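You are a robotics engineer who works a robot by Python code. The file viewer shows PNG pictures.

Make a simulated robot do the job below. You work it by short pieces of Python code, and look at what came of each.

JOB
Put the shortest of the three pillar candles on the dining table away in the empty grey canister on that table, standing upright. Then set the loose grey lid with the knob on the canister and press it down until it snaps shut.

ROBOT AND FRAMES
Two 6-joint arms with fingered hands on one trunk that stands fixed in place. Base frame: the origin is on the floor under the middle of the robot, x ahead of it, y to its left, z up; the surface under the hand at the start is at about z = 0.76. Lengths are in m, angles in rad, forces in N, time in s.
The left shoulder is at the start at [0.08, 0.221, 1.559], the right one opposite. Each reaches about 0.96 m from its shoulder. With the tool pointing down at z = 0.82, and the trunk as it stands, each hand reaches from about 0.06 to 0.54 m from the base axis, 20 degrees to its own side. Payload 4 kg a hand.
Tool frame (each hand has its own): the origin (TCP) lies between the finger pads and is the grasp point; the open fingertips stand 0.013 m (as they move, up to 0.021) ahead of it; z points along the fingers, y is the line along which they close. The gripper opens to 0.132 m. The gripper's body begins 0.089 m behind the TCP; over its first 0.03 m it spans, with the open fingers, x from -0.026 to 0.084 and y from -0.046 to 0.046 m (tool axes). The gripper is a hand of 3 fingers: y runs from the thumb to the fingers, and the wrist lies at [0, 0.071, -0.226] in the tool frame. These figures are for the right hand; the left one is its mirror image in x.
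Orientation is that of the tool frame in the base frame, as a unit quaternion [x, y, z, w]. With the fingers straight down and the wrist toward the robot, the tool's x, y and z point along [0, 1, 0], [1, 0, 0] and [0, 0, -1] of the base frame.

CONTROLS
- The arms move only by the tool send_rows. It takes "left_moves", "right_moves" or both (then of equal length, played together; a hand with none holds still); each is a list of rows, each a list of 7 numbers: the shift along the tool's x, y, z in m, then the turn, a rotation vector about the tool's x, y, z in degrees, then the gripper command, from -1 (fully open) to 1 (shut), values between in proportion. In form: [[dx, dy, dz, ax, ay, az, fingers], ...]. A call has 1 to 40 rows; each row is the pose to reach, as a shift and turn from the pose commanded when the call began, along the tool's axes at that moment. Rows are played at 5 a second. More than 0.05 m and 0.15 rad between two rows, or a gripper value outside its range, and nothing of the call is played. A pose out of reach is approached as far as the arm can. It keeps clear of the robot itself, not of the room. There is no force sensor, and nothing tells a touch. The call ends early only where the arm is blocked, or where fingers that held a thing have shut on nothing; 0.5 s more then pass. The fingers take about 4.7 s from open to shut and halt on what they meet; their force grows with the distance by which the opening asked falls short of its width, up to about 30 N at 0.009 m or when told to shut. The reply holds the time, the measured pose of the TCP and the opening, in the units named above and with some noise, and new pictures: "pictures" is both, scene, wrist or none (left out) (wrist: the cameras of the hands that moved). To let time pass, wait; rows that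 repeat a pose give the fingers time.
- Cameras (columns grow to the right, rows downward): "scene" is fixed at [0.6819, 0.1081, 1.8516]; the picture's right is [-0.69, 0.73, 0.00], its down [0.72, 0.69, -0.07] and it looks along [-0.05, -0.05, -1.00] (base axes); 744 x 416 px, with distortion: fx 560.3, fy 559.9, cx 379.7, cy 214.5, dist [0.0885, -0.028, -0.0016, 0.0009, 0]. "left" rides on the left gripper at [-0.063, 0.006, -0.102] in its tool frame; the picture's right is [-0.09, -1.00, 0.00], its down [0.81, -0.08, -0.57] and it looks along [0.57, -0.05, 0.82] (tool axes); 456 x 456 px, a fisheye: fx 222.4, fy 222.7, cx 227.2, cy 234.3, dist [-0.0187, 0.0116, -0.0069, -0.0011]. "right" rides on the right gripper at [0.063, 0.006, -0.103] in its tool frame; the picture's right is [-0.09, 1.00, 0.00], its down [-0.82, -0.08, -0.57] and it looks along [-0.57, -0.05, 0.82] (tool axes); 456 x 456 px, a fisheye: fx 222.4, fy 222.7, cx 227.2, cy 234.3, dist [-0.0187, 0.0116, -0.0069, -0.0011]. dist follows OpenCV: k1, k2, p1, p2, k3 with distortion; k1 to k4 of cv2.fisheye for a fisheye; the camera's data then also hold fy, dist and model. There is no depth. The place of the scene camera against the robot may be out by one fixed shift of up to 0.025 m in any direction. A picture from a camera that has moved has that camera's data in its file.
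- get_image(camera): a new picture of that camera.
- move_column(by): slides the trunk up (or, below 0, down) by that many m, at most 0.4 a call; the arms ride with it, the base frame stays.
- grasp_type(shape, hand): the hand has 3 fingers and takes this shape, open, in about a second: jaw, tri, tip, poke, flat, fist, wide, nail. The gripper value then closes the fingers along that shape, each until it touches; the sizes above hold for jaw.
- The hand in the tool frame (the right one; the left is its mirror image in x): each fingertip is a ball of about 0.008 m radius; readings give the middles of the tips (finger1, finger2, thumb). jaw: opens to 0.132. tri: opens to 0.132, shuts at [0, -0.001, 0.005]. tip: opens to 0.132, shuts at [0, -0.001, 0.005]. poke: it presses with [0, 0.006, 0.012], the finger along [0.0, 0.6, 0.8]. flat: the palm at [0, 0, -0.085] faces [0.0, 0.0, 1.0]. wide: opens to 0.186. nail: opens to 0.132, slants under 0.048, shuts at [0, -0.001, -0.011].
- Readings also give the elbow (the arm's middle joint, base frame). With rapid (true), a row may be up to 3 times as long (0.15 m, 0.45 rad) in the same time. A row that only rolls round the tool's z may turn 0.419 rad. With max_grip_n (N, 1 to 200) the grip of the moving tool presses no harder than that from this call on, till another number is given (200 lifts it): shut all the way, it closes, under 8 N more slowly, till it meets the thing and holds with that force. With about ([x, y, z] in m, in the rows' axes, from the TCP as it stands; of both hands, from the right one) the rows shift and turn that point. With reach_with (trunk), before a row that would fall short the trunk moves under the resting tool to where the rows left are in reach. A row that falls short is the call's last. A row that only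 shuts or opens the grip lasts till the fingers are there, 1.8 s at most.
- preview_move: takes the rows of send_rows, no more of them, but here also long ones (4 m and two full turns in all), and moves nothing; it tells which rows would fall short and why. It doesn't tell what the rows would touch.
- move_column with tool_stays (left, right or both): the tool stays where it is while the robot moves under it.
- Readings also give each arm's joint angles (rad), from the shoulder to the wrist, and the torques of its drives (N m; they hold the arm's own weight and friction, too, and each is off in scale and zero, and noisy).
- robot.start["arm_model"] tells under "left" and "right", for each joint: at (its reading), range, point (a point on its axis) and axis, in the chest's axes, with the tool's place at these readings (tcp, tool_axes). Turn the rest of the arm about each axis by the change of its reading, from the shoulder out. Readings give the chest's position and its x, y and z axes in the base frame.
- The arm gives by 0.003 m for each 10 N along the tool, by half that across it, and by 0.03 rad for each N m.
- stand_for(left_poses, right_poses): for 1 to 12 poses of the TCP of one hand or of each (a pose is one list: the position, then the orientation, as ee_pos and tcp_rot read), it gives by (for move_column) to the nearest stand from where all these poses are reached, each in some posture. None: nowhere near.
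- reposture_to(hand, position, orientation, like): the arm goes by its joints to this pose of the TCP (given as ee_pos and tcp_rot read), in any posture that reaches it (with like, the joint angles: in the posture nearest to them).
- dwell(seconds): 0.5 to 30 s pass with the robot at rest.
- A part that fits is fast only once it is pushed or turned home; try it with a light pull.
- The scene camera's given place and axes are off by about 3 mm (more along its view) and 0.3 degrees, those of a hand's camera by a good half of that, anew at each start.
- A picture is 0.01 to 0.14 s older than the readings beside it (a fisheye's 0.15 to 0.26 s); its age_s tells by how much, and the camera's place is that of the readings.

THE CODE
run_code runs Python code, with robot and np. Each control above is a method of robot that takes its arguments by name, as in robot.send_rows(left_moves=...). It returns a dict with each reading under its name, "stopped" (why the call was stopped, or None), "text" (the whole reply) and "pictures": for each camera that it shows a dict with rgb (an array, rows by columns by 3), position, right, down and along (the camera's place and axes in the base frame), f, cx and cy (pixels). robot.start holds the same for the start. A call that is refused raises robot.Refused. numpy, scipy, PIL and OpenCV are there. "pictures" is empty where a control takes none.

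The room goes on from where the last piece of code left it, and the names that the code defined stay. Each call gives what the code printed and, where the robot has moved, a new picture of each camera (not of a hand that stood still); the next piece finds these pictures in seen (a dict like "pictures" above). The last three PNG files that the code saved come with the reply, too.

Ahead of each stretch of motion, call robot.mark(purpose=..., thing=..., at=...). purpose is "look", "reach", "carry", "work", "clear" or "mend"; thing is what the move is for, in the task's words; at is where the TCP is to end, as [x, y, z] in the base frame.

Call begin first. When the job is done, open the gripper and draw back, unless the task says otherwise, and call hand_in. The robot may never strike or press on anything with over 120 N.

Request:
begin()

```text
The code runs in /workdir/runs/start0.
time_s: 0.0
left_ee_pos: [0.5391, 0.5226, 0.9393]
left_tcp_rot: [0.707, 0.707, 0.0, -0.001]
left_grip_width: 0.132
left_shape: jaw
left_fingertips: [[-0.0111, 0.0731, 0.0047], [0.0119, 0.0745, 0.0051], [0.0, -0.0753, 0.0039]]
left_joint angles: [0.522, 0.883, 0.0, 0.241, -0.33, -1.74, -0.473]
left_joint torques: [1.05, 19.6, -0.9, 5.21, -0.01, -0.11, 0.23]
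left_elbow: [0.3519, 0.3776, 1.3496]
right_ee_pos: [0.5999, -0.2206, 0.9436]
right_tcp_rot: [0.708, 0.707, 0.0, -0.001]
right_grip_width: 0.132
right_shape: jaw
right_fingertips: [[0.0117, 0.0734, 0.0049], [-0.0123, 0.074, 0.0048], [-0.0001, -0.0754, 0.0046]]
right_joint angles: [0.0, 0.679, 0.0, 0.646, 0.0, -2.021, 0.0]
right_joint torques: [2.67, 19.52, 1.01, 7.38, 0.04, -0.68, 0.19]
right_elbow: [0.3449, -0.2202, 1.2902]
trunk travel left (down, up): [-0.811, 0.029]
chest position: [0.0056, 0.0015, 1.5582]
chest axes: [[1.0, 0.0, -0.0035], [0.0, 1.0, -0.0009], [0.0035, 0.0009, 1.0]]
at 0 s; pictures: scene, right, left
```

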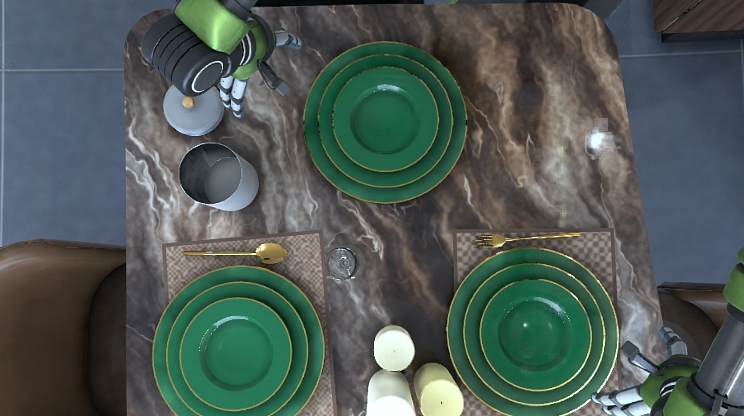

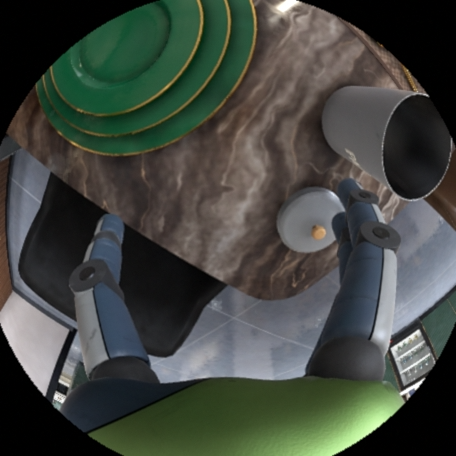

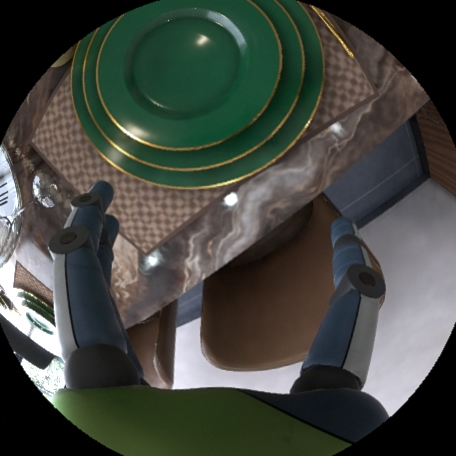

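```python
import numpy as np, cv2, json
from PIL import Image
from scipy.spatial.transform import Rotation as R
S=robot.start
print(S.keys())
for k,v in S.items():
    if k not in('pictures','text'): print(k,v)
for c,p in S['pictures'].items():
    print(c,{k:v for k,v in p.items() if k!='rgb'})
im=S['pictures']['scene']['rgb']
Image.fromarray(im).resize((1488,832),Image.LANCZOS).save('scene.png')
Image.fromarray(im[296:416,330:510]).resize((1080,720),Image.LANCZOS).save('cand.png')
Image.fromarray(im[60:240,140:320]).resize((900,900),Image.LANCZOS).save('can.png')
```

```text
dict_keys(['stopped', 'text', 'time_s', 'left_ee_pos', 'left_tcp_rot', 'left_grip_width', 'left_shape', 'left_fingertips', 'left_joint angles', 'left_joint torques', 'left_elbow', 'right_ee_pos', 'right_tcp_rot', 'right_grip_width', 'right_shape', 'right_fingertips', 'right_joint angles', 'right_joint torques', 'right_elbow', 'trunk travel left (down, up)', 'chest position', 'chest axes', 'pictures', 'arm_model'])
stopped None
time_s 0.0
left_ee_pos [0.5391, 0.5226, 0.9393]
left_tcp_rot [0.707, 0.707, 0.0, -0.001]
left_grip_width 0.132
left_shape jaw
left_fingertips [[-0.0111, 0.0731, 0.0047], [0.0119, 0.0745, 0.0051], [0.0, -0.0753, 0.0039]]
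left_joint angles [0.522, 0.883, 0.0, 0.241, -0.33, -1.74, -0.473]
left_joint torques [1.05, 19.6, -0.9, 5.21, -0.01, -0.11, 0.23]
left_elbow [0.3519, 0.3776, 1.3496]
right_ee_pos [0.5999, -0.2206, 0.9436]
right_tcp_rot [0.708, 0.707, 0.0, -0.001]
right_grip_width 0.132
right_shape jaw
right_fingertips [[0.0117, 0.0734, 0.0049], [-0.0123, 0.074, 0.0048], [-0.0001, -0.0754, 0.0046]]
right_joint angles [0.0, 0.679, 0.0, 0.646, 0.0, -2.021, 0.0]
right_joint torques [2.67, 19.52, 1.01, 7.38, 0.04, -0.68, 0.19]
right_elbow [0.3449, -0.2202, 1.2902]
trunk travel left (down, up) [-0.811, 0.029]
chest position [0.0056, 0.0015, 1.5582]
chest axes [[1.0, 0.0, -0.0035], [0.0, 1.0, -0.0009], [0.0035, 0.0009, 1.0]]
arm_model {'left': {'at': [0.52185, 0.88261, 0.0, 0.24155, -0.32987, -1.73957, -0.47351], 'range': [[-1.8675, 1.8675], [-1.15192, 2.16421], [0.0, 0.0], [0.03491, 2.56563], [-2.86234, 2.86234], [-2.00713, 2.00713], [-3.00197, 3.00197]], 'point': [[0.0742, 0.2193, 0.1042], [0.0745, 0.2194, 0.0006], [0.1501, 0.2628, -0.0705], [0.3473, 0.376, -0.2071], [0.4189, 0.4171, -0.2883], [0.6011, 0.5217, -0.3881], [0.5565, 0.5218, -0.442]], 'axis': [[-0.0035, -0.0009, 1.0], [0.4984, -0.8669, 0.001], [0.0, 0.0, 0.0], [0.4984, -0.8669, 0.001], [-0.7834, -0.45, 0.4287], [0.3513, -0.8896, -0.2918], [0.637, -0.0013, 0.7709]], 'slides': [False, False, False, False, False, False, False], 'tcp': [0.5321, 0.5221, -0.6142], 'tool_axes': [[0.0002, 1.0, 0.0015], [1.0, -0.0002, 0.0075], [0.0075, 0.0015, -1.0]]}, 'right': {'at': [0.0, 0.67841, 0.0, 0.64595, 0.0, -2.02022, 0.0], 'range': [[-1.8675, 1.8675], [-1.15192, 2.16421], [0.0, 0.0], [0.03491, 2.56563], [-2.86234, 2.86234], [-2.00713, 2.00713], [-3.00197, 3.00197]], 'point': [[0.0742, -0.2223, 0.1038], [0.0745, -0.2222, 0.0002], [0.1455, -0.2222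, -0.0871], [0.3404, -0.222, -0.267], [0.4375, -0.222, -0.3302], [0.6632, -0.2219, -0.3861], [0.6185, -0.2219, -0.44]], 'axis': [[0.0035, 0.0009, -1.0], [0.0, -1.0, -0.0009], [0.0, 0.0, 0.0], [0.0, -1.0, -0.0009], [0.9706, 0.0002, -0.2405], [0.0, -1.0, -0.0009], [-0.6384, 0.0007, -0.7697]], 'slides': [False, False, False, False, False, False, False], 'tcp': [0.5938, -0.2217, -0.6121], 'tool_axes': [[0.0001, 1.0, 0.0008], [1.0, -0.0001, 0.0058], [0.0058, 0.0008, -1.0]]}}
scene {'position': array([0.6819, 0.1081, 1.8516]), 'right': array([-0.6878,  0.7259,  0.    ]), 'down': array([ 0.7239,  0.6859, -0.0745]), 'along': array([-0.0541, -0.0512, -0.9972]), 'f': 560.3, 'cx': 379.7, 'cy': 214.5, 'fy': 559.9, 'dist': array([ 0.0885, -0.028 , -0.0016,  0.0009,  0.    ]), 'model': 'radial', 'age_s': 0.035}
right {'position': array([ 0.6067, -0.1564,  1.0465]), 'right': array([ 0.9957, -0.0932, -0.0017]), 'down': array([-0.0753, -0.8141,  0.5758]), 'along': array([-0.055 , -0.5732, -0.8175]), 'f': 222.4, 'cx': 227.2, 'cy': 234.3, 'fy': 222.7, 'dist': array([-0.0187,  0.0116, -0.0069, -0.0011]), 'model': 'fisheye', 'age_s': 0.189}
left {'position': array([0.5449, 0.4589, 1.0415]), 'right': array([-0.9957, -0.0928, -0.001 ]), 'down': array([-0.0765,  0.815 ,  0.5743]), 'along': array([-0.0524,  0.5719, -0.8186]), 'f': 222.4, 'cx': 227.2, 'cy': 234.3, 'fy': 222.7, 'dist': array([-0.0187,  0.0116, -0.0069, -0.0011]), 'model': 'fisheye', 'age_s': 0.182}
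at 0 s; pictures: scene.png, cand.png, can.png
```

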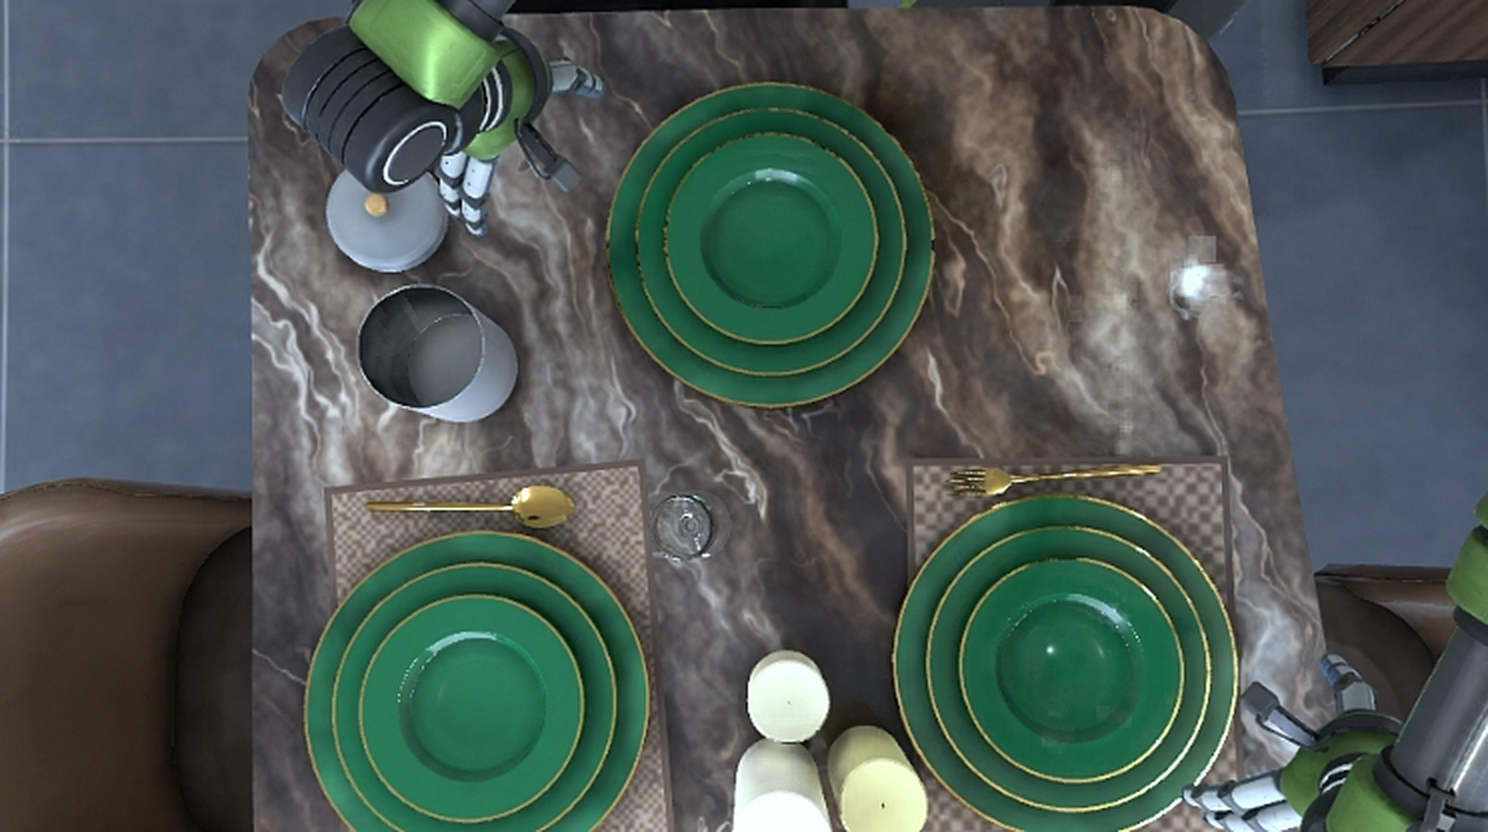

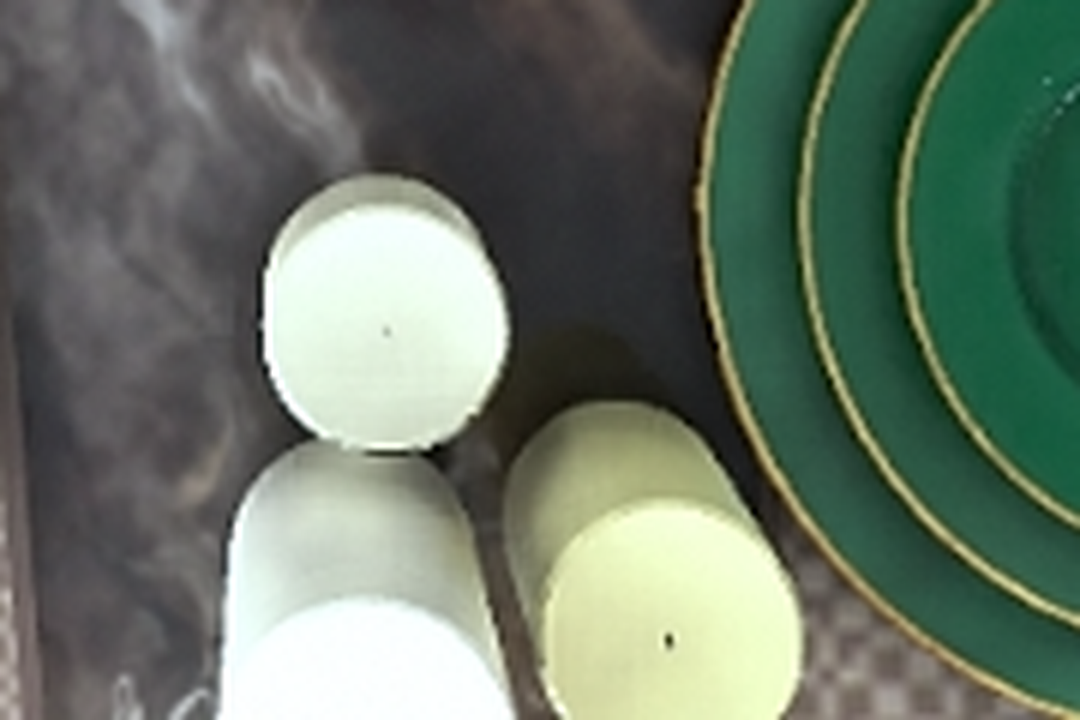

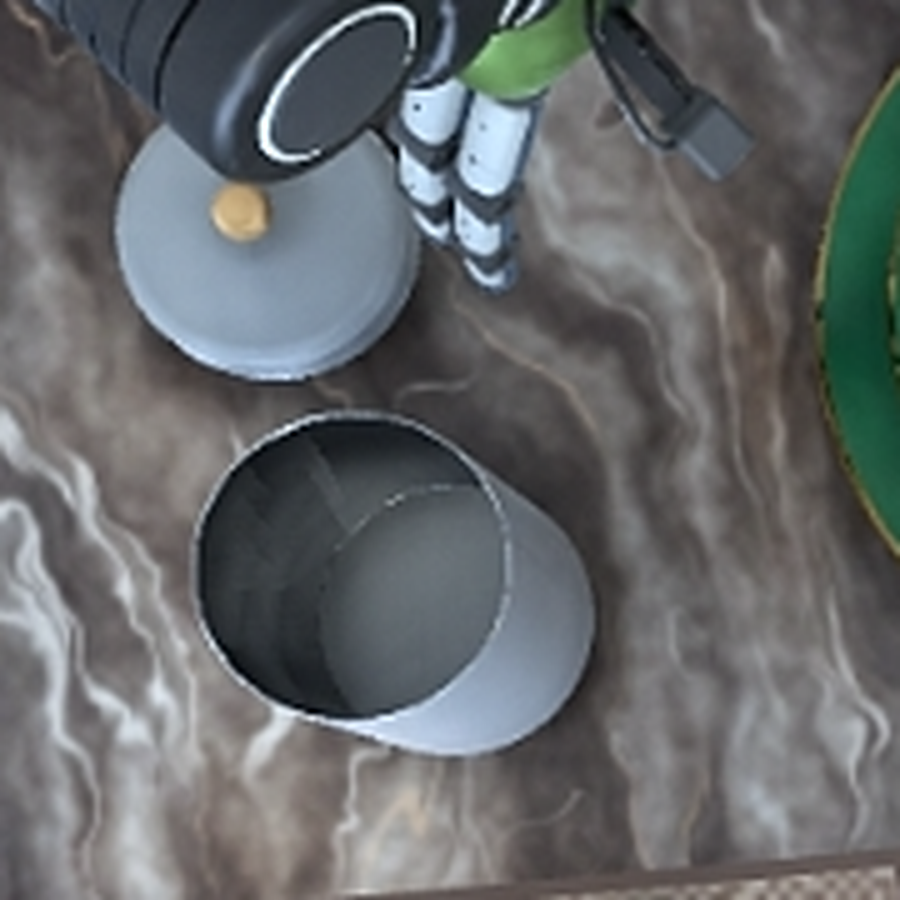

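```python
def KD(p):
    K=np.array([[p['f'],0,p['cx']],[0,p['fy'],p['cy']],[0,0,1.]]); return K,np.array(p['dist'],float)
def Rc(p):
    M=np.array([p['right'],p['down'],p['along']],float).T
    u,s,vt=np.linalg.svd(M); return u@vt
def proj(p,X):
    X=np.atleast_2d(np.array(X,float)); Xc=(X-p['position'])@Rc(p)
    K,D=KD(p)
    if p['model']=='fisheye':
        r=np.hypot(Xc[:,0],Xc[:,1]); th=np.arctan2(r,Xc[:,2])
        td=th*(1+D[0]*th**2+D[1]*th**4+D[2]*th**6+D[3]*th**8)
        s=td/np.maximum(r,1e-12)
        return np.c_[K[0,0]*Xc[:,0]*s+K[0,2],K[1,1]*Xc[:,1]*s+K[1,2]]
    return cv2.projectPoints(Xc.reshape(-1,1,3),np.zeros(3),np.zeros(3),K,D)[0].reshape(-1,2)
def ray(p,uv):
    uv=np.atleast_2d(np.array(uv,float)).reshape(-1,1,2);K,D=KD(p)
    if p['model']=='fisheye':
        a=(uv[:,0,0]-K[0,2])/K[0,0]; b=(uv[:,0,1]-K[1,2])/K[1,1]; td=np.hypot(a,b); th=td.copy()
        for i in range(30): th=td/(1+D[0]*th**2+D[1]*th**4+D[2]*th**6+D[3]*th**8)
        d=np.c_[np.sin(th)*a/np.maximum(td,1e-12),np.sin(th)*b/np.maximum(td,1e-12),np.cos(th)]
    else:
        n=cv2.undistortPoints(uv,K,D).reshape(-1,2); d=np.c_[n,np.ones(len(n))]; d/=np.linalg.norm(d,axis=1)[:,None]
    return d@Rc(p).T
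def onz(p,uv,z):
    d=ray(p,uv); t=(z-p['position'][2])/d[:,2]; return p['position']+d*t[:,None]
def tri(obs):
    A=np.zeros((3,3));b=np.zeros(3)
    for p,uv in obs:
        d=ray(p,uv)[0];M=np.eye(3)-np.outer(d,d);A+=M;b+=M@p['position']
    X=np.linalg.solve(A,b)
    return X,[np.linalg.norm(np.cross(X-p['position'],ray(p,uv)[0])) for p,uv in obs]
def avg(cam,n=6):
    ps=[robot.get_image(camera=cam)['pictures'][cam] for i in range(n)]
    q=dict(ps[0]); q['rgb']=np.mean([p['rgb'].astype(float) for p in ps],0).round().astype(np.uint8)
    for k in('position','right','down','along'): q[k]=np.mean([p[k] for p in ps],0)
    return q
def crop(p,box,s,name,pts=None,gain=1.0,gamma=1.0,grid=10):
    x0,y0,x1,y1=box
    im=p['rgb'][y0:y1,x0:x1].astype(float)
    im=(255*np.clip(im*gain/255,0,1)**gamma).astype(np.uint8)
    im=np.ascontiguousarray(cv2.resize(im,None,fx=s,fy=s,interpolation=cv2.INTER_CUBIC))
    if grid:
        for x in range((x0//grid+1)*grid,x1,grid):
            X=int((x-x0+.5)*s); cv2.line(im,(X,0),(X,8),(255,255,0),1)
            if x%(2*grid)==0: cv2.putText(im,str(x),(X-12,20),0,0.4,(255,255,0),1)
        for y in range((y0//grid+1)*grid,y1,grid):
            Y=int((y-y0+.5)*s); cv2.line(im,(0,Y),(8,Y),(255,255,0),1)
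            if y%(2*grid)==0: cv2.putText(im,str(y),(10,Y+4),0,0.4,(255,255,0),1)
    if pts is not None:
        cols=[(255,0,0),(0,255,255),(255,0,255),(0,255,0),(255,128,0),(0,0,255)]
        for i,P in enumerate(pts):
            for u,v in np.atleast_2d(P):
                cv2.circle(im,(int(round((u-x0+.5)*s-.5)),int(round((v-y0+.5)*s-.5))),1,cols[i%6],-1)
    Image.fromarray(im).save(name)
sc0=avg('scene');r0=avg('right');l0=avg('left')
crop(r0,(256,60,456,280),5,'r.png',gamma=0.7)
crop(l0,(0,0,456,456),2,'l.png',gamma=0.7)
crop(sc0,(300,220,480,416),5,'s.png',gamma=0.9)
for n,uv in dict(can=(231,182),lid=(195,108),c1=(393,344),c2=(433,383),c3=(389,389),glass=(349,261)).items(): print(n,onz(sc0,uv,0.76))
print(proj(sc0,[0.6819,0.1081,0.76]))
```

```text
can [[ 0.77613434 -0.20220784  0.76      ]]
lid [[ 0.71980491 -0.35434288  0.76      ]]
c1 [[0.78575466 0.2415145  0.76      ]]
c2 [[0.78613748 0.34602403 0.76      ]]
c3 [[0.85171708 0.2931961  0.76      ]]
glass [[0.72942231 0.07107324 0.76      ]]
[[379.69058766 256.33065697]]
at 0 s; pictures: r.png, l.png, s.png
```

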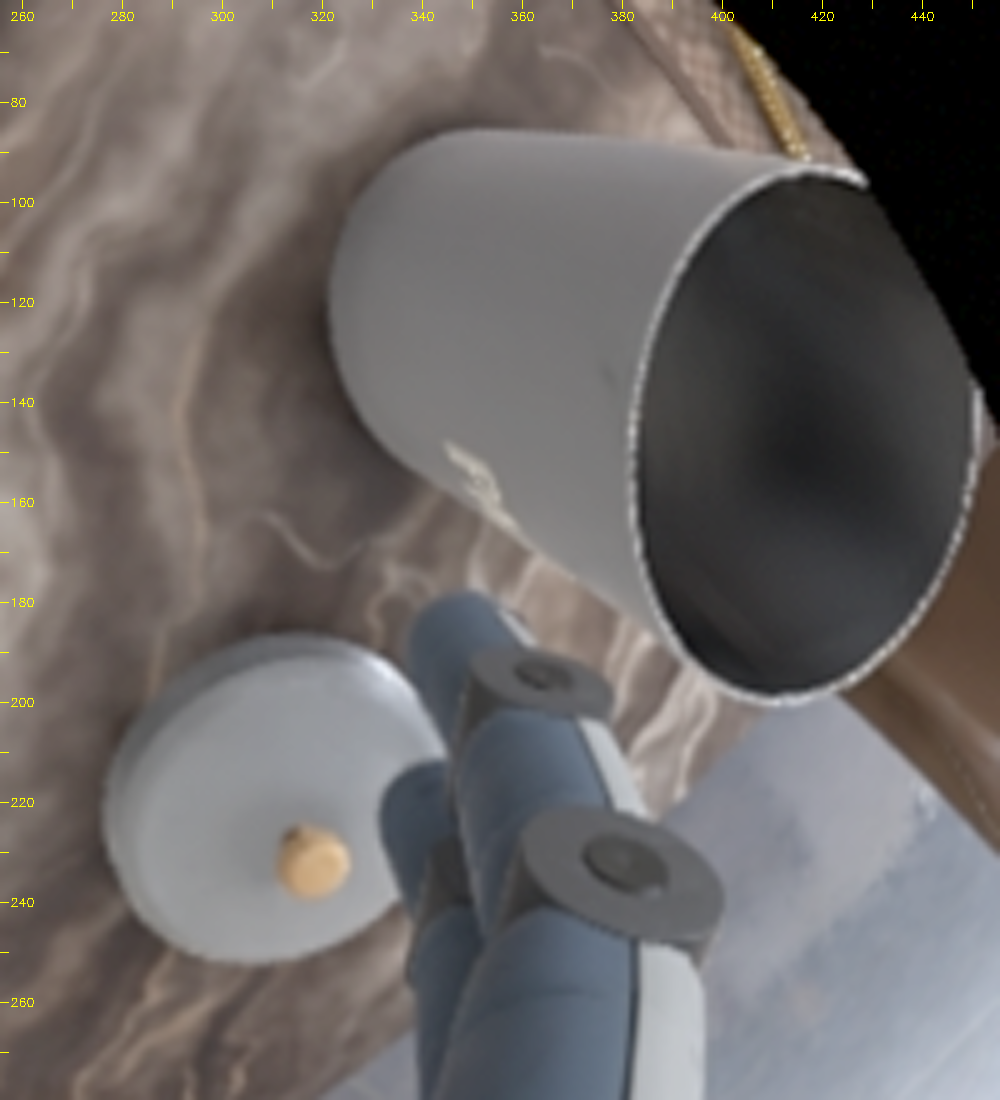

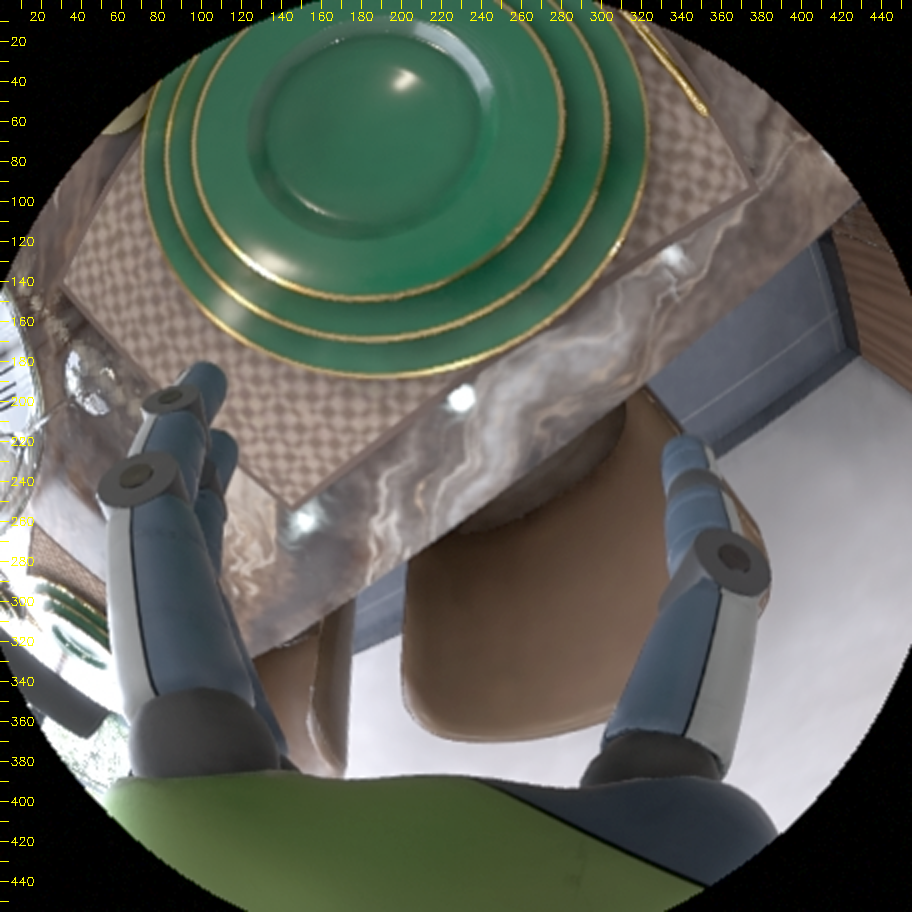

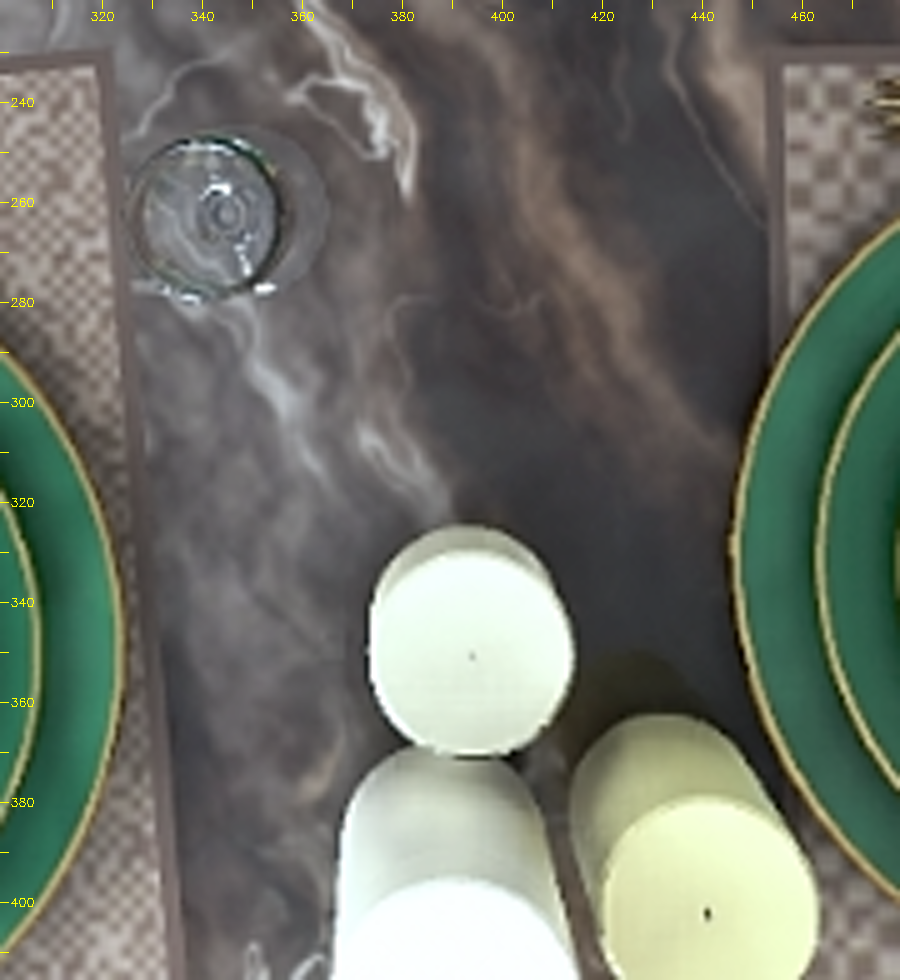

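```python
from scipy.optimize import least_squares
from scipy.ndimage import map_coordinates, gaussian_filter
def cp(P,x0,y0,s): return (np.array(P,float)+.5)/s-.5+[x0,y0]
def circ(x,y,z,r,n=72,a0=0,a1=360):
    a=np.radians(np.linspace(a0,a1,n,endpoint=False)); return np.c_[x+r*np.cos(a),y+r*np.sin(a),np.full(n,z)]
def cres(p,uv,x,y,z,r):
    # signed pixel distance to projected circle
    uv=np.atleast_2d(uv)
    X=onz(p,uv,z); d=X[:,:2]-[x,y]; rr=np.linalg.norm(d,axis=1)
    a=np.arctan2(d[:,1],d[:,0])
    P=lambda a:proj(p,np.c_[x+r*np.cos(a),y+r*np.sin(a),np.full(len(a),z)])
    for i in range(3):
        q=P(a);t=(P(a+1e-3)-q)/1e-3; a=a+np.clip(((uv-q)*t).sum(1)/(t*t).sum(1),-.2,.2)
    q=P(a);t=P(a+1e-3)-q;t/=np.linalg.norm(t,axis=1)[:,None]
    return (uv-q)[:,0]*t[:,1]-(uv-q)[:,1]*t[:,0]
def sh(p,d):
    q=dict(p);q['position']=p['position']+np.array(d);return q
r_rim=cp([(810,167),(760,178),(715,215),(675,280),(645,360),(633,450),(636,540),(655,620),(700,678),(780,702),(850,682),(910,620),(955,540),(975,460),(978,400),(860,180)],256,60,5)
r_base=cp([(460,131),(420,145),(370,185),(340,240),(329,310),(338,380),(365,430),(400,462)],256,60,5)
s_rim=cp([(355,412),(270,438),(215,500),(197,570),(220,650),(280,703),(350,720),(430,700),(490,640),(510,560),(490,490),(430,430)],140,60,5)
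s_base=cp([(595,620),(580,555),(585,675),(540,730),(460,755)],140,60,5)
r_kn=cp([(315,866)],256,60,5); s_kn=cp([(239,210)],140,60,5)
def f(v,zt=0.76):
    x,y,r,h,dx,dy,dz,kx,ky,kz=v; s=sh(sc0,[dx,dy,dz])
    return np.r_[cres(r0,r_rim,x,y,zt+h,r-.0008),cres(r0,r_base,x,y,zt,r),cres(s,s_rim,x,y,zt+h,r-.0008),cres(s,s_base,x,y,zt,r),(proj(r0,[kx,ky,kz])-r_kn)[0],(proj(s,[kx,ky,kz])-s_kn)[0],np.array([dx,dy,dz])/0.03]
for zt in (0.75,0.76,0.77):
    o=least_squares(f,[.776,-.2,.055,.12,0,0,0,.72,-.35,.8],args=(zt,)); print(zt,o.x.round(4),np.sqrt(np.mean(o.fun**2)))
# candles
c1t=cp([(470,550),(410,570),(375,615),(369,660),(385,710),(430,748),(475,757),(530,737),(565,695),(574,650),(555,595),(515,560)],300,220,5)
c1b=cp([(467,525),(420,538),(390,567),(510,535),(540,560)],300,220,5)
c2t=cp([(710,798),(650,818),(615,855),(602,910),(615,960),(770,817),(805,858),(819,910),(808,958)],300,220,5)
c2b=cp([(665,713),(620,723),(585,757),(570,810),(710,725)],300,220,5)
c3t=cp([(455,878),(400,891),(360,925),(510,891),(550,925)],300,220,5)
c3b=cp([(400,751),(365,780),(345,820),(500,758),(530,790)],300,220,5)
o=least_squares(f,[.776,-.2,.055,.12,0,0,0,.72,-.35,.8]); soff=o.x[4:7]; s=sh(sc0,soff)
for t,b in((c1t,c1b),(c2t,c2b),(c3t,c3b)):
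    X=onz(s,t.mean(0),.85)[0]
    oo=least_squares(lambda v:np.r_[cres(s,t,v[0],v[1],.76+v[3],v[2]),cres(s,b,v[0],v[1],.76,v[2])],[X[0],X[1],.037,.1]);print(oo.x.round(4),np.sqrt(np.mean(oo.fun**2)))
gt=cp([(205,135),(135,215),(280,215),(205,297)],300,220,5); gb=cp([(330,210),(300,148),(250,125),(305,268)],300,220,5)
print(onz(s,gt,.9),onz(s,gb,.76))
```

```text
0.75 [ 0.7867 -0.1875  0.0554  0.1389  0.0065  0.0221  0.0232  0.7278 -0.3505
  0.7846] 0.3627666357131556
0.76 [ 0.7809 -0.1864  0.0537  0.134   0.0037  0.0134 -0.0017  0.7239 -0.3444
  0.7929] 0.3302715479746485
0.77 [ 0.7751 -0.1854  0.052   0.1292  0.0009  0.0046 -0.0269  0.72   -0.3383
  0.8014] 0.3507869685636201
[0.7895 0.2546 0.0364 0.07  ] 0.15931018601004757
[0.7873 0.3562 0.0351 0.1503] 0.2506018783342917
[0.8552 0.3048 0.0382 0.2111] 0.12447100888346982
[[0.71920036 0.06214628 0.9       ]
 [0.75490426 0.06366446 0.9       ]
 [0.72127694 0.09920172 0.9       ]
 [0.75853463 0.09985671 0.9       ]] [[0.71180987 0.10865481 0.76      ]
 [0.7024362  0.08366186 0.76      ]
 [0.70933112 0.06340522 0.76      ]
 [0.73465751 0.11704346 0.76      ]]
at 0 s; pictures: none, as the robot has not moved
```

```python
crop(r0,(296,160,436,400),5,'a.png',gamma=0.7)
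crop(r0,(50,190,190,430),5,'b.png',gamma=0.7)
crop(sc0,(580,316,744,416),8,'c.png',gamma=0.8)
def tool(S,h): return np.array(S[h+'_ee_pos']),R.from_quat(S[h+'_tcp_rot']).as_matrix()
pR,RR=tool(S,'right')
def intool(p,pos,Rm):
    q=dict(p);q['position']=Rm.T@(p['position']-pos)
    for k in('right','down','along'):q[k]=Rm.T@p[k]
    return q
rt=intool(r0,pR,RR)
print({k:rt[k] for k in('position','right','down','along')})
def onx(p,uv,x):
    d=ray(p,uv); t=(x-p['position'][0])/d[:,0]; return p['position']+d*t[:,None]
print(proj(rt,S['right_fingertips']))
for x in(.021,.023,.025): print(x,onx(rt,[(380.5,232),(364.5,194.5)],x).round(4))
for x in(.009,.011,.013): print(x,onx(rt,[(88,273)],x).round(4))
```

```text
{'position': array([ 0.06435483,  0.00656376, -0.10281859]), 'right': array([-9.17938726e-02,  9.95832053e-01,  1.61819133e-04]), 'down': array([-0.8133916 , -0.07496442, -0.57684398]), 'along': array([-0.57443131, -0.053034  ,  0.8167653 ])}
[[349.02718183 192.74918605]
 [343.21086015 226.80812066]
 [109.83452993 229.02091211]]
0.021 [[ 0.021   0.0591 -0.0471]
 [ 0.021   0.0697 -0.0163]]
0.023 [[ 0.023   0.0567 -0.0496]
 [ 0.023   0.0668 -0.0203]]
0.025 [[ 0.025   0.0543 -0.0522]
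 [ 0.025   0.0639 -0.0243]]
0.009 [[ 0.009  -0.0595 -0.0454]]
0.011 [[ 0.011  -0.0571 -0.0475]]
0.013 [[ 0.013  -0.0547 -0.0495]]
at 0 s; pictures: a.png, b.png, c.png
```

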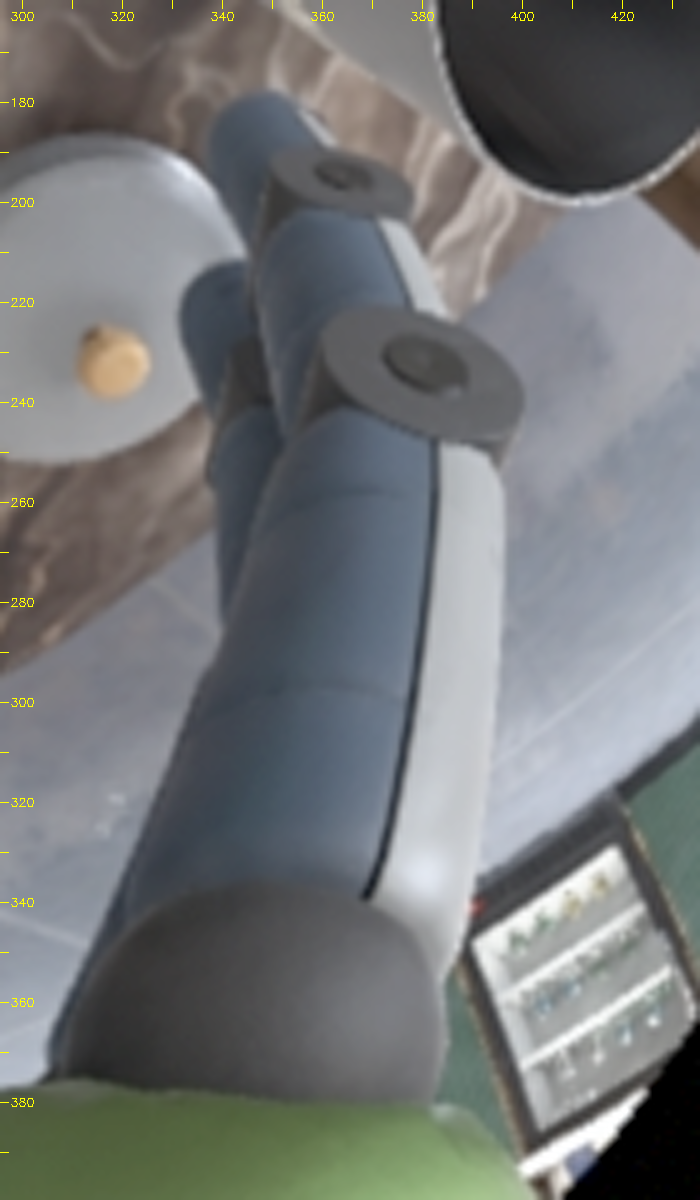

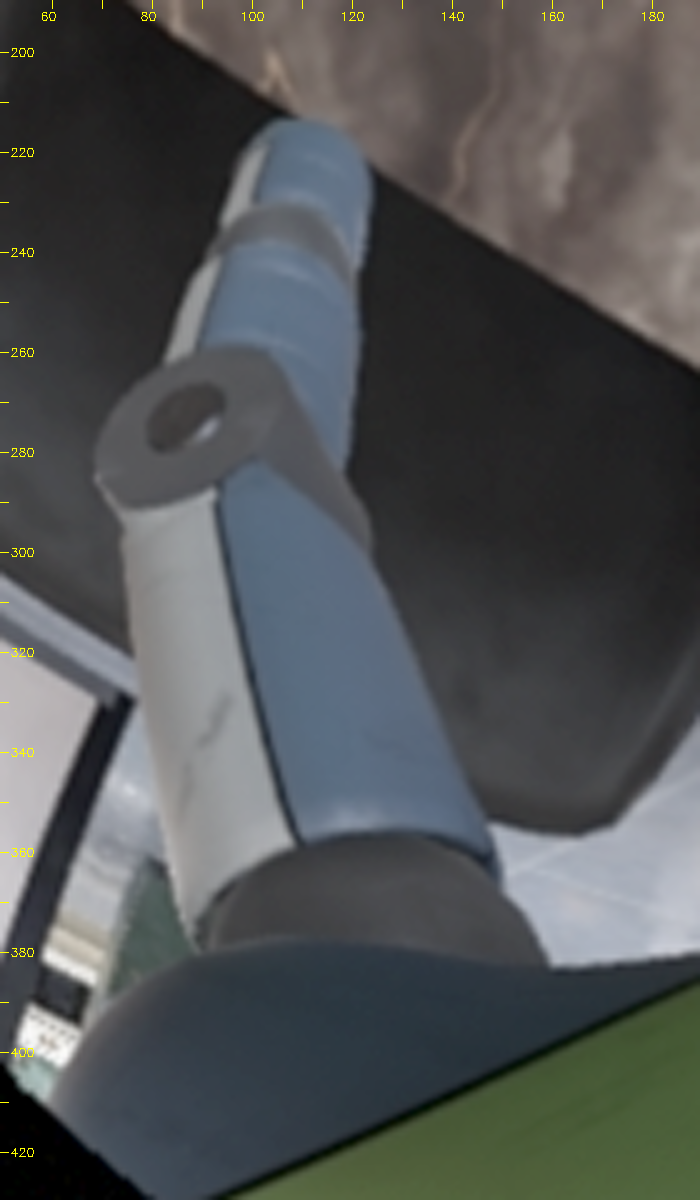

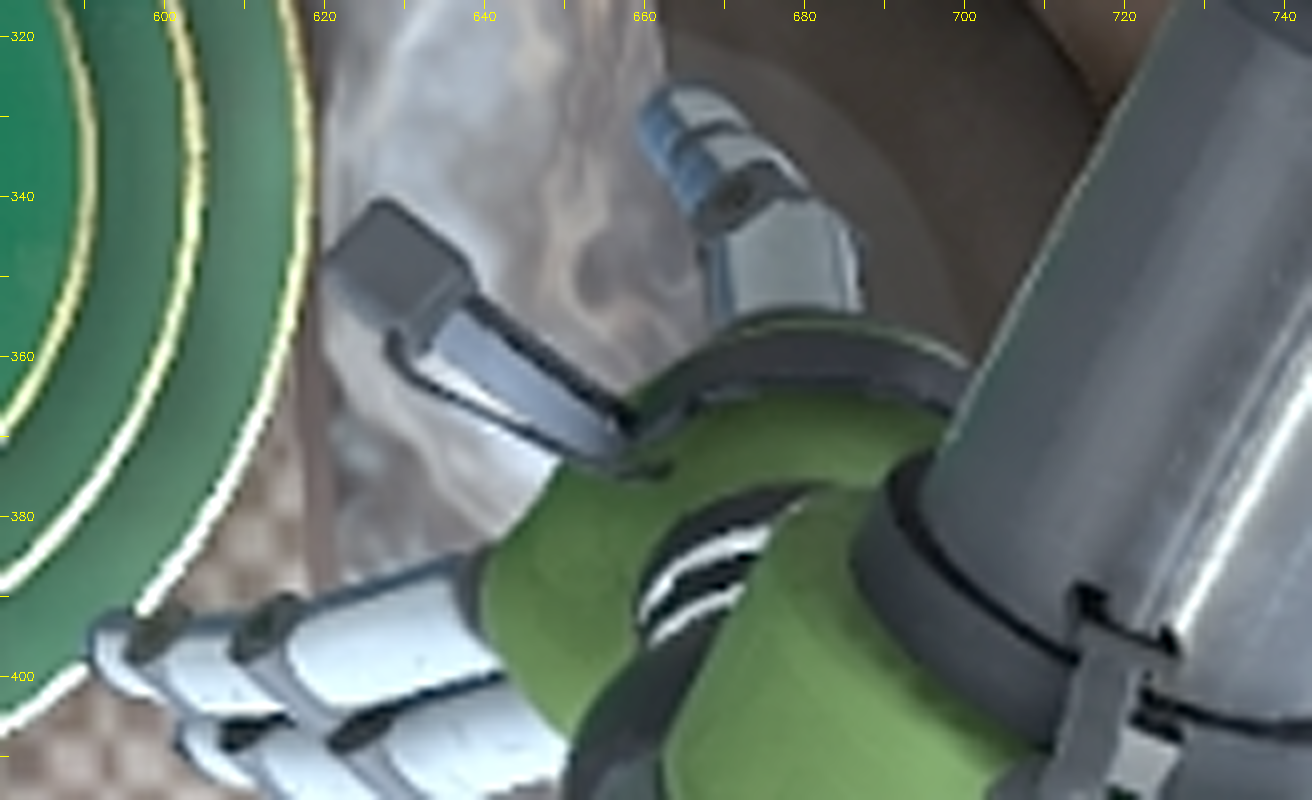

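```python
AM=S['arm_model']
def fk(h,q,chest=None,full=False):
    m=AM[h];Rm=np.eye(3);t=np.zeros(3);pts=[]
    for i in range(7):
        a=np.array(m['axis'][i]);p=np.array(m['point'][i]);pts.append(Rm@p+t)
        if np.linalg.norm(a)<.5: continue
        Ri=R.from_rotvec(a/np.linalg.norm(a)*(q[i]-m['at'][i])).as_matrix()
        t=t+Rm@(p-Ri@p);Rm=Rm@Ri
    P=Rm@np.array(m['tcp'])+t;T=Rm@np.array(m['tool_axes']).T
    C=np.array(S['chest axes']).T;c=np.array(S['chest position'])+[0,0,0 if chest is None else chest]
    if full: return C@P+c,C@T,np.array(pts)@C.T+c
    return C@P+c,C@T
for h in('left','right'):
    P,T,pts=fk(h,S[h+'_joint angles'],full=True);print(P,S[h+'_ee_pos'],np.linalg.norm(pts[3]-pts[1]),np.linalg.norm(pts[5]-pts[3]),T.T@(pts[5]-P))
    for e in(0.035,0.1,0.2,.4):
        q=list(S[h+'_joint angles']);q[3]=e;P,T,pts=fk(h,q,full=True);print(e,np.linalg.norm(pts[5]-pts[1]))
def Rdown(yaw):  # yaw: direction of tool y in the base frame, degrees
    a=np.radians(yaw);y=np.array([np.cos(a),np.sin(a),0]);z=np.array([0,0,-1.]);return np.c_[np.cross(y,z),y,z]
def pose(p,Rm): return list(map(float,p))+list(map(float,R.from_matrix(Rm).as_quat()))
def sf(h,ps):
    try: r=robot.stand_for(**{h+'_poses':ps}); return r.get('by',r['text'])
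    except robot.Refused as e: return str(e)
print(robot.stand_for(left_poses=[pose([.7895,.2546,.82],Rdown(180))]))
for h,n,p in(('left','candle',[.7895,.2546,.82]),('left','can',[.781,-.186,.85]),('right','candle',[.7895,.2546,.82]),('right','can',[.781,-.186,.85]),('right','lid',[.724,-.344,.79])):
    print(h,n,[(yaw,sf(h,[pose(p,Rdown(yaw))])) for yaw in(0,45,90,120,150,180,-150,-120,-90,-45)])
```

```text
[0.53541931 0.52315401 0.94178396] [0.5391, 0.5226, 0.9393] 0.37694091565982035 0.3441008537216103 [-4.68522978e-05  7.06966926e-02 -2.25586049e-01]
0.035 0.7182299319406348
0.1 0.7199164433752052
0.2 0.7210291014206867
0.4 0.717860775598324
[ 0.59746108 -0.22075089  0.94459378] [0.5999, -0.2206, 0.9436] 0.37696218484910854 0.3440728438352416 [-1.20390062e-05  7.07116866e-02 -2.25600586e-01]
0.035 0.7182325920596219
0.1 0.7199156583527109
0.2 0.7210230278507129
0.4 0.7178442157027738
{'stopped': None, 'text': 'by: None', 'by': None, 'pictures': {}}
left candle [(0, None), (45, None), (90, None), (120, -0.5), (150, -0.5), (180, None), (-150, -0.5), (-120, -0.5), (-90, None), (-45, None)]
left can [(0, None), (45, None), (90, None), (120, None), (150, None), (180, None), (-150, None), (-120, None), (-90, None), (-45, None)]
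right candle [(0, None), (45, None), (90, None), (120, None), (150, None), (180, None), (-150, None), (-120, None), (-90, None), (-45, None)]
right can [(0, None), (45, None), (90, None), (120, -0.4), (150, -0.4), (180, None), (-150, -0.4), (-120, -0.4), (-90, None), (-45, None)]
right lid [(0, None), (45, None), (90, -0.5), (120, -0.5), (150, -0.5), (180, -0.5), (-150, -0.5), (-120, -0.5), (-90, None), (-45, None)]
at 0 s; pictures: scene
```

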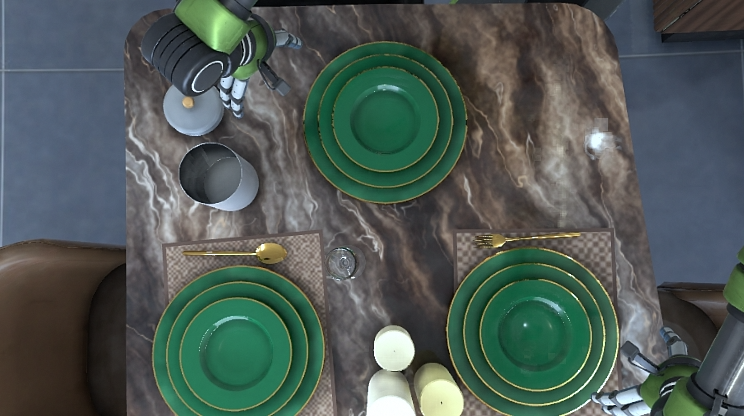

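```python
def rect(p,x0,x1,y0,y1,z,res=0.001):
    xs=np.arange(x1,x0,-res);ys=np.arange(y1,y0,-res)
    X,Y=np.meshgrid(xs,ys,indexing='ij')
    uv=proj(p,np.c_[X.ravel(),Y.ravel(),np.full(X.size,z)]).reshape(*X.shape,2).astype(np.float32)
    return cv2.remap(p['rgb'],uv[...,0],uv[...,1],cv2.INTER_CUBIC)
s=sh(sc0,soff)
Image.fromarray(np.hstack([rect(s,.4,.9,-.55,.05,.76),rect(r0,.4,.9,-.55,.05,.76)])).save('a.png')
Image.fromarray(np.hstack([rect(s,.2,.9,.25,.8,.76),rect(l0,.2,.9,.25,.8,.76)])).save('b.png')
top=np.ascontiguousarray(rect(s,-.1,1.2,-.6,.8,.76,0.00125))
for x in np.arange(0,1.2,.1):
    Y=int((1.2-x)/.00125);cv2.line(top,(0,Y),(top.shape[1],Y),(255,255,0),1);cv2.putText(top,'%.1f'%x,(2,Y-3),0,.5,(255,255,0))
for y in np.arange(-.5,.8,.1):
    X=int((.8-y)/.00125);cv2.line(top,(X,0),(X,top.shape[0]),(255,255,0),1);cv2.putText(top,'%.1f'%y,(X+2,14),0,.5,(255,255,0))
Image.fromarray(top).save('c.png')
```

```text
at 0 s; pictures: a.png, b.png, c.png
```

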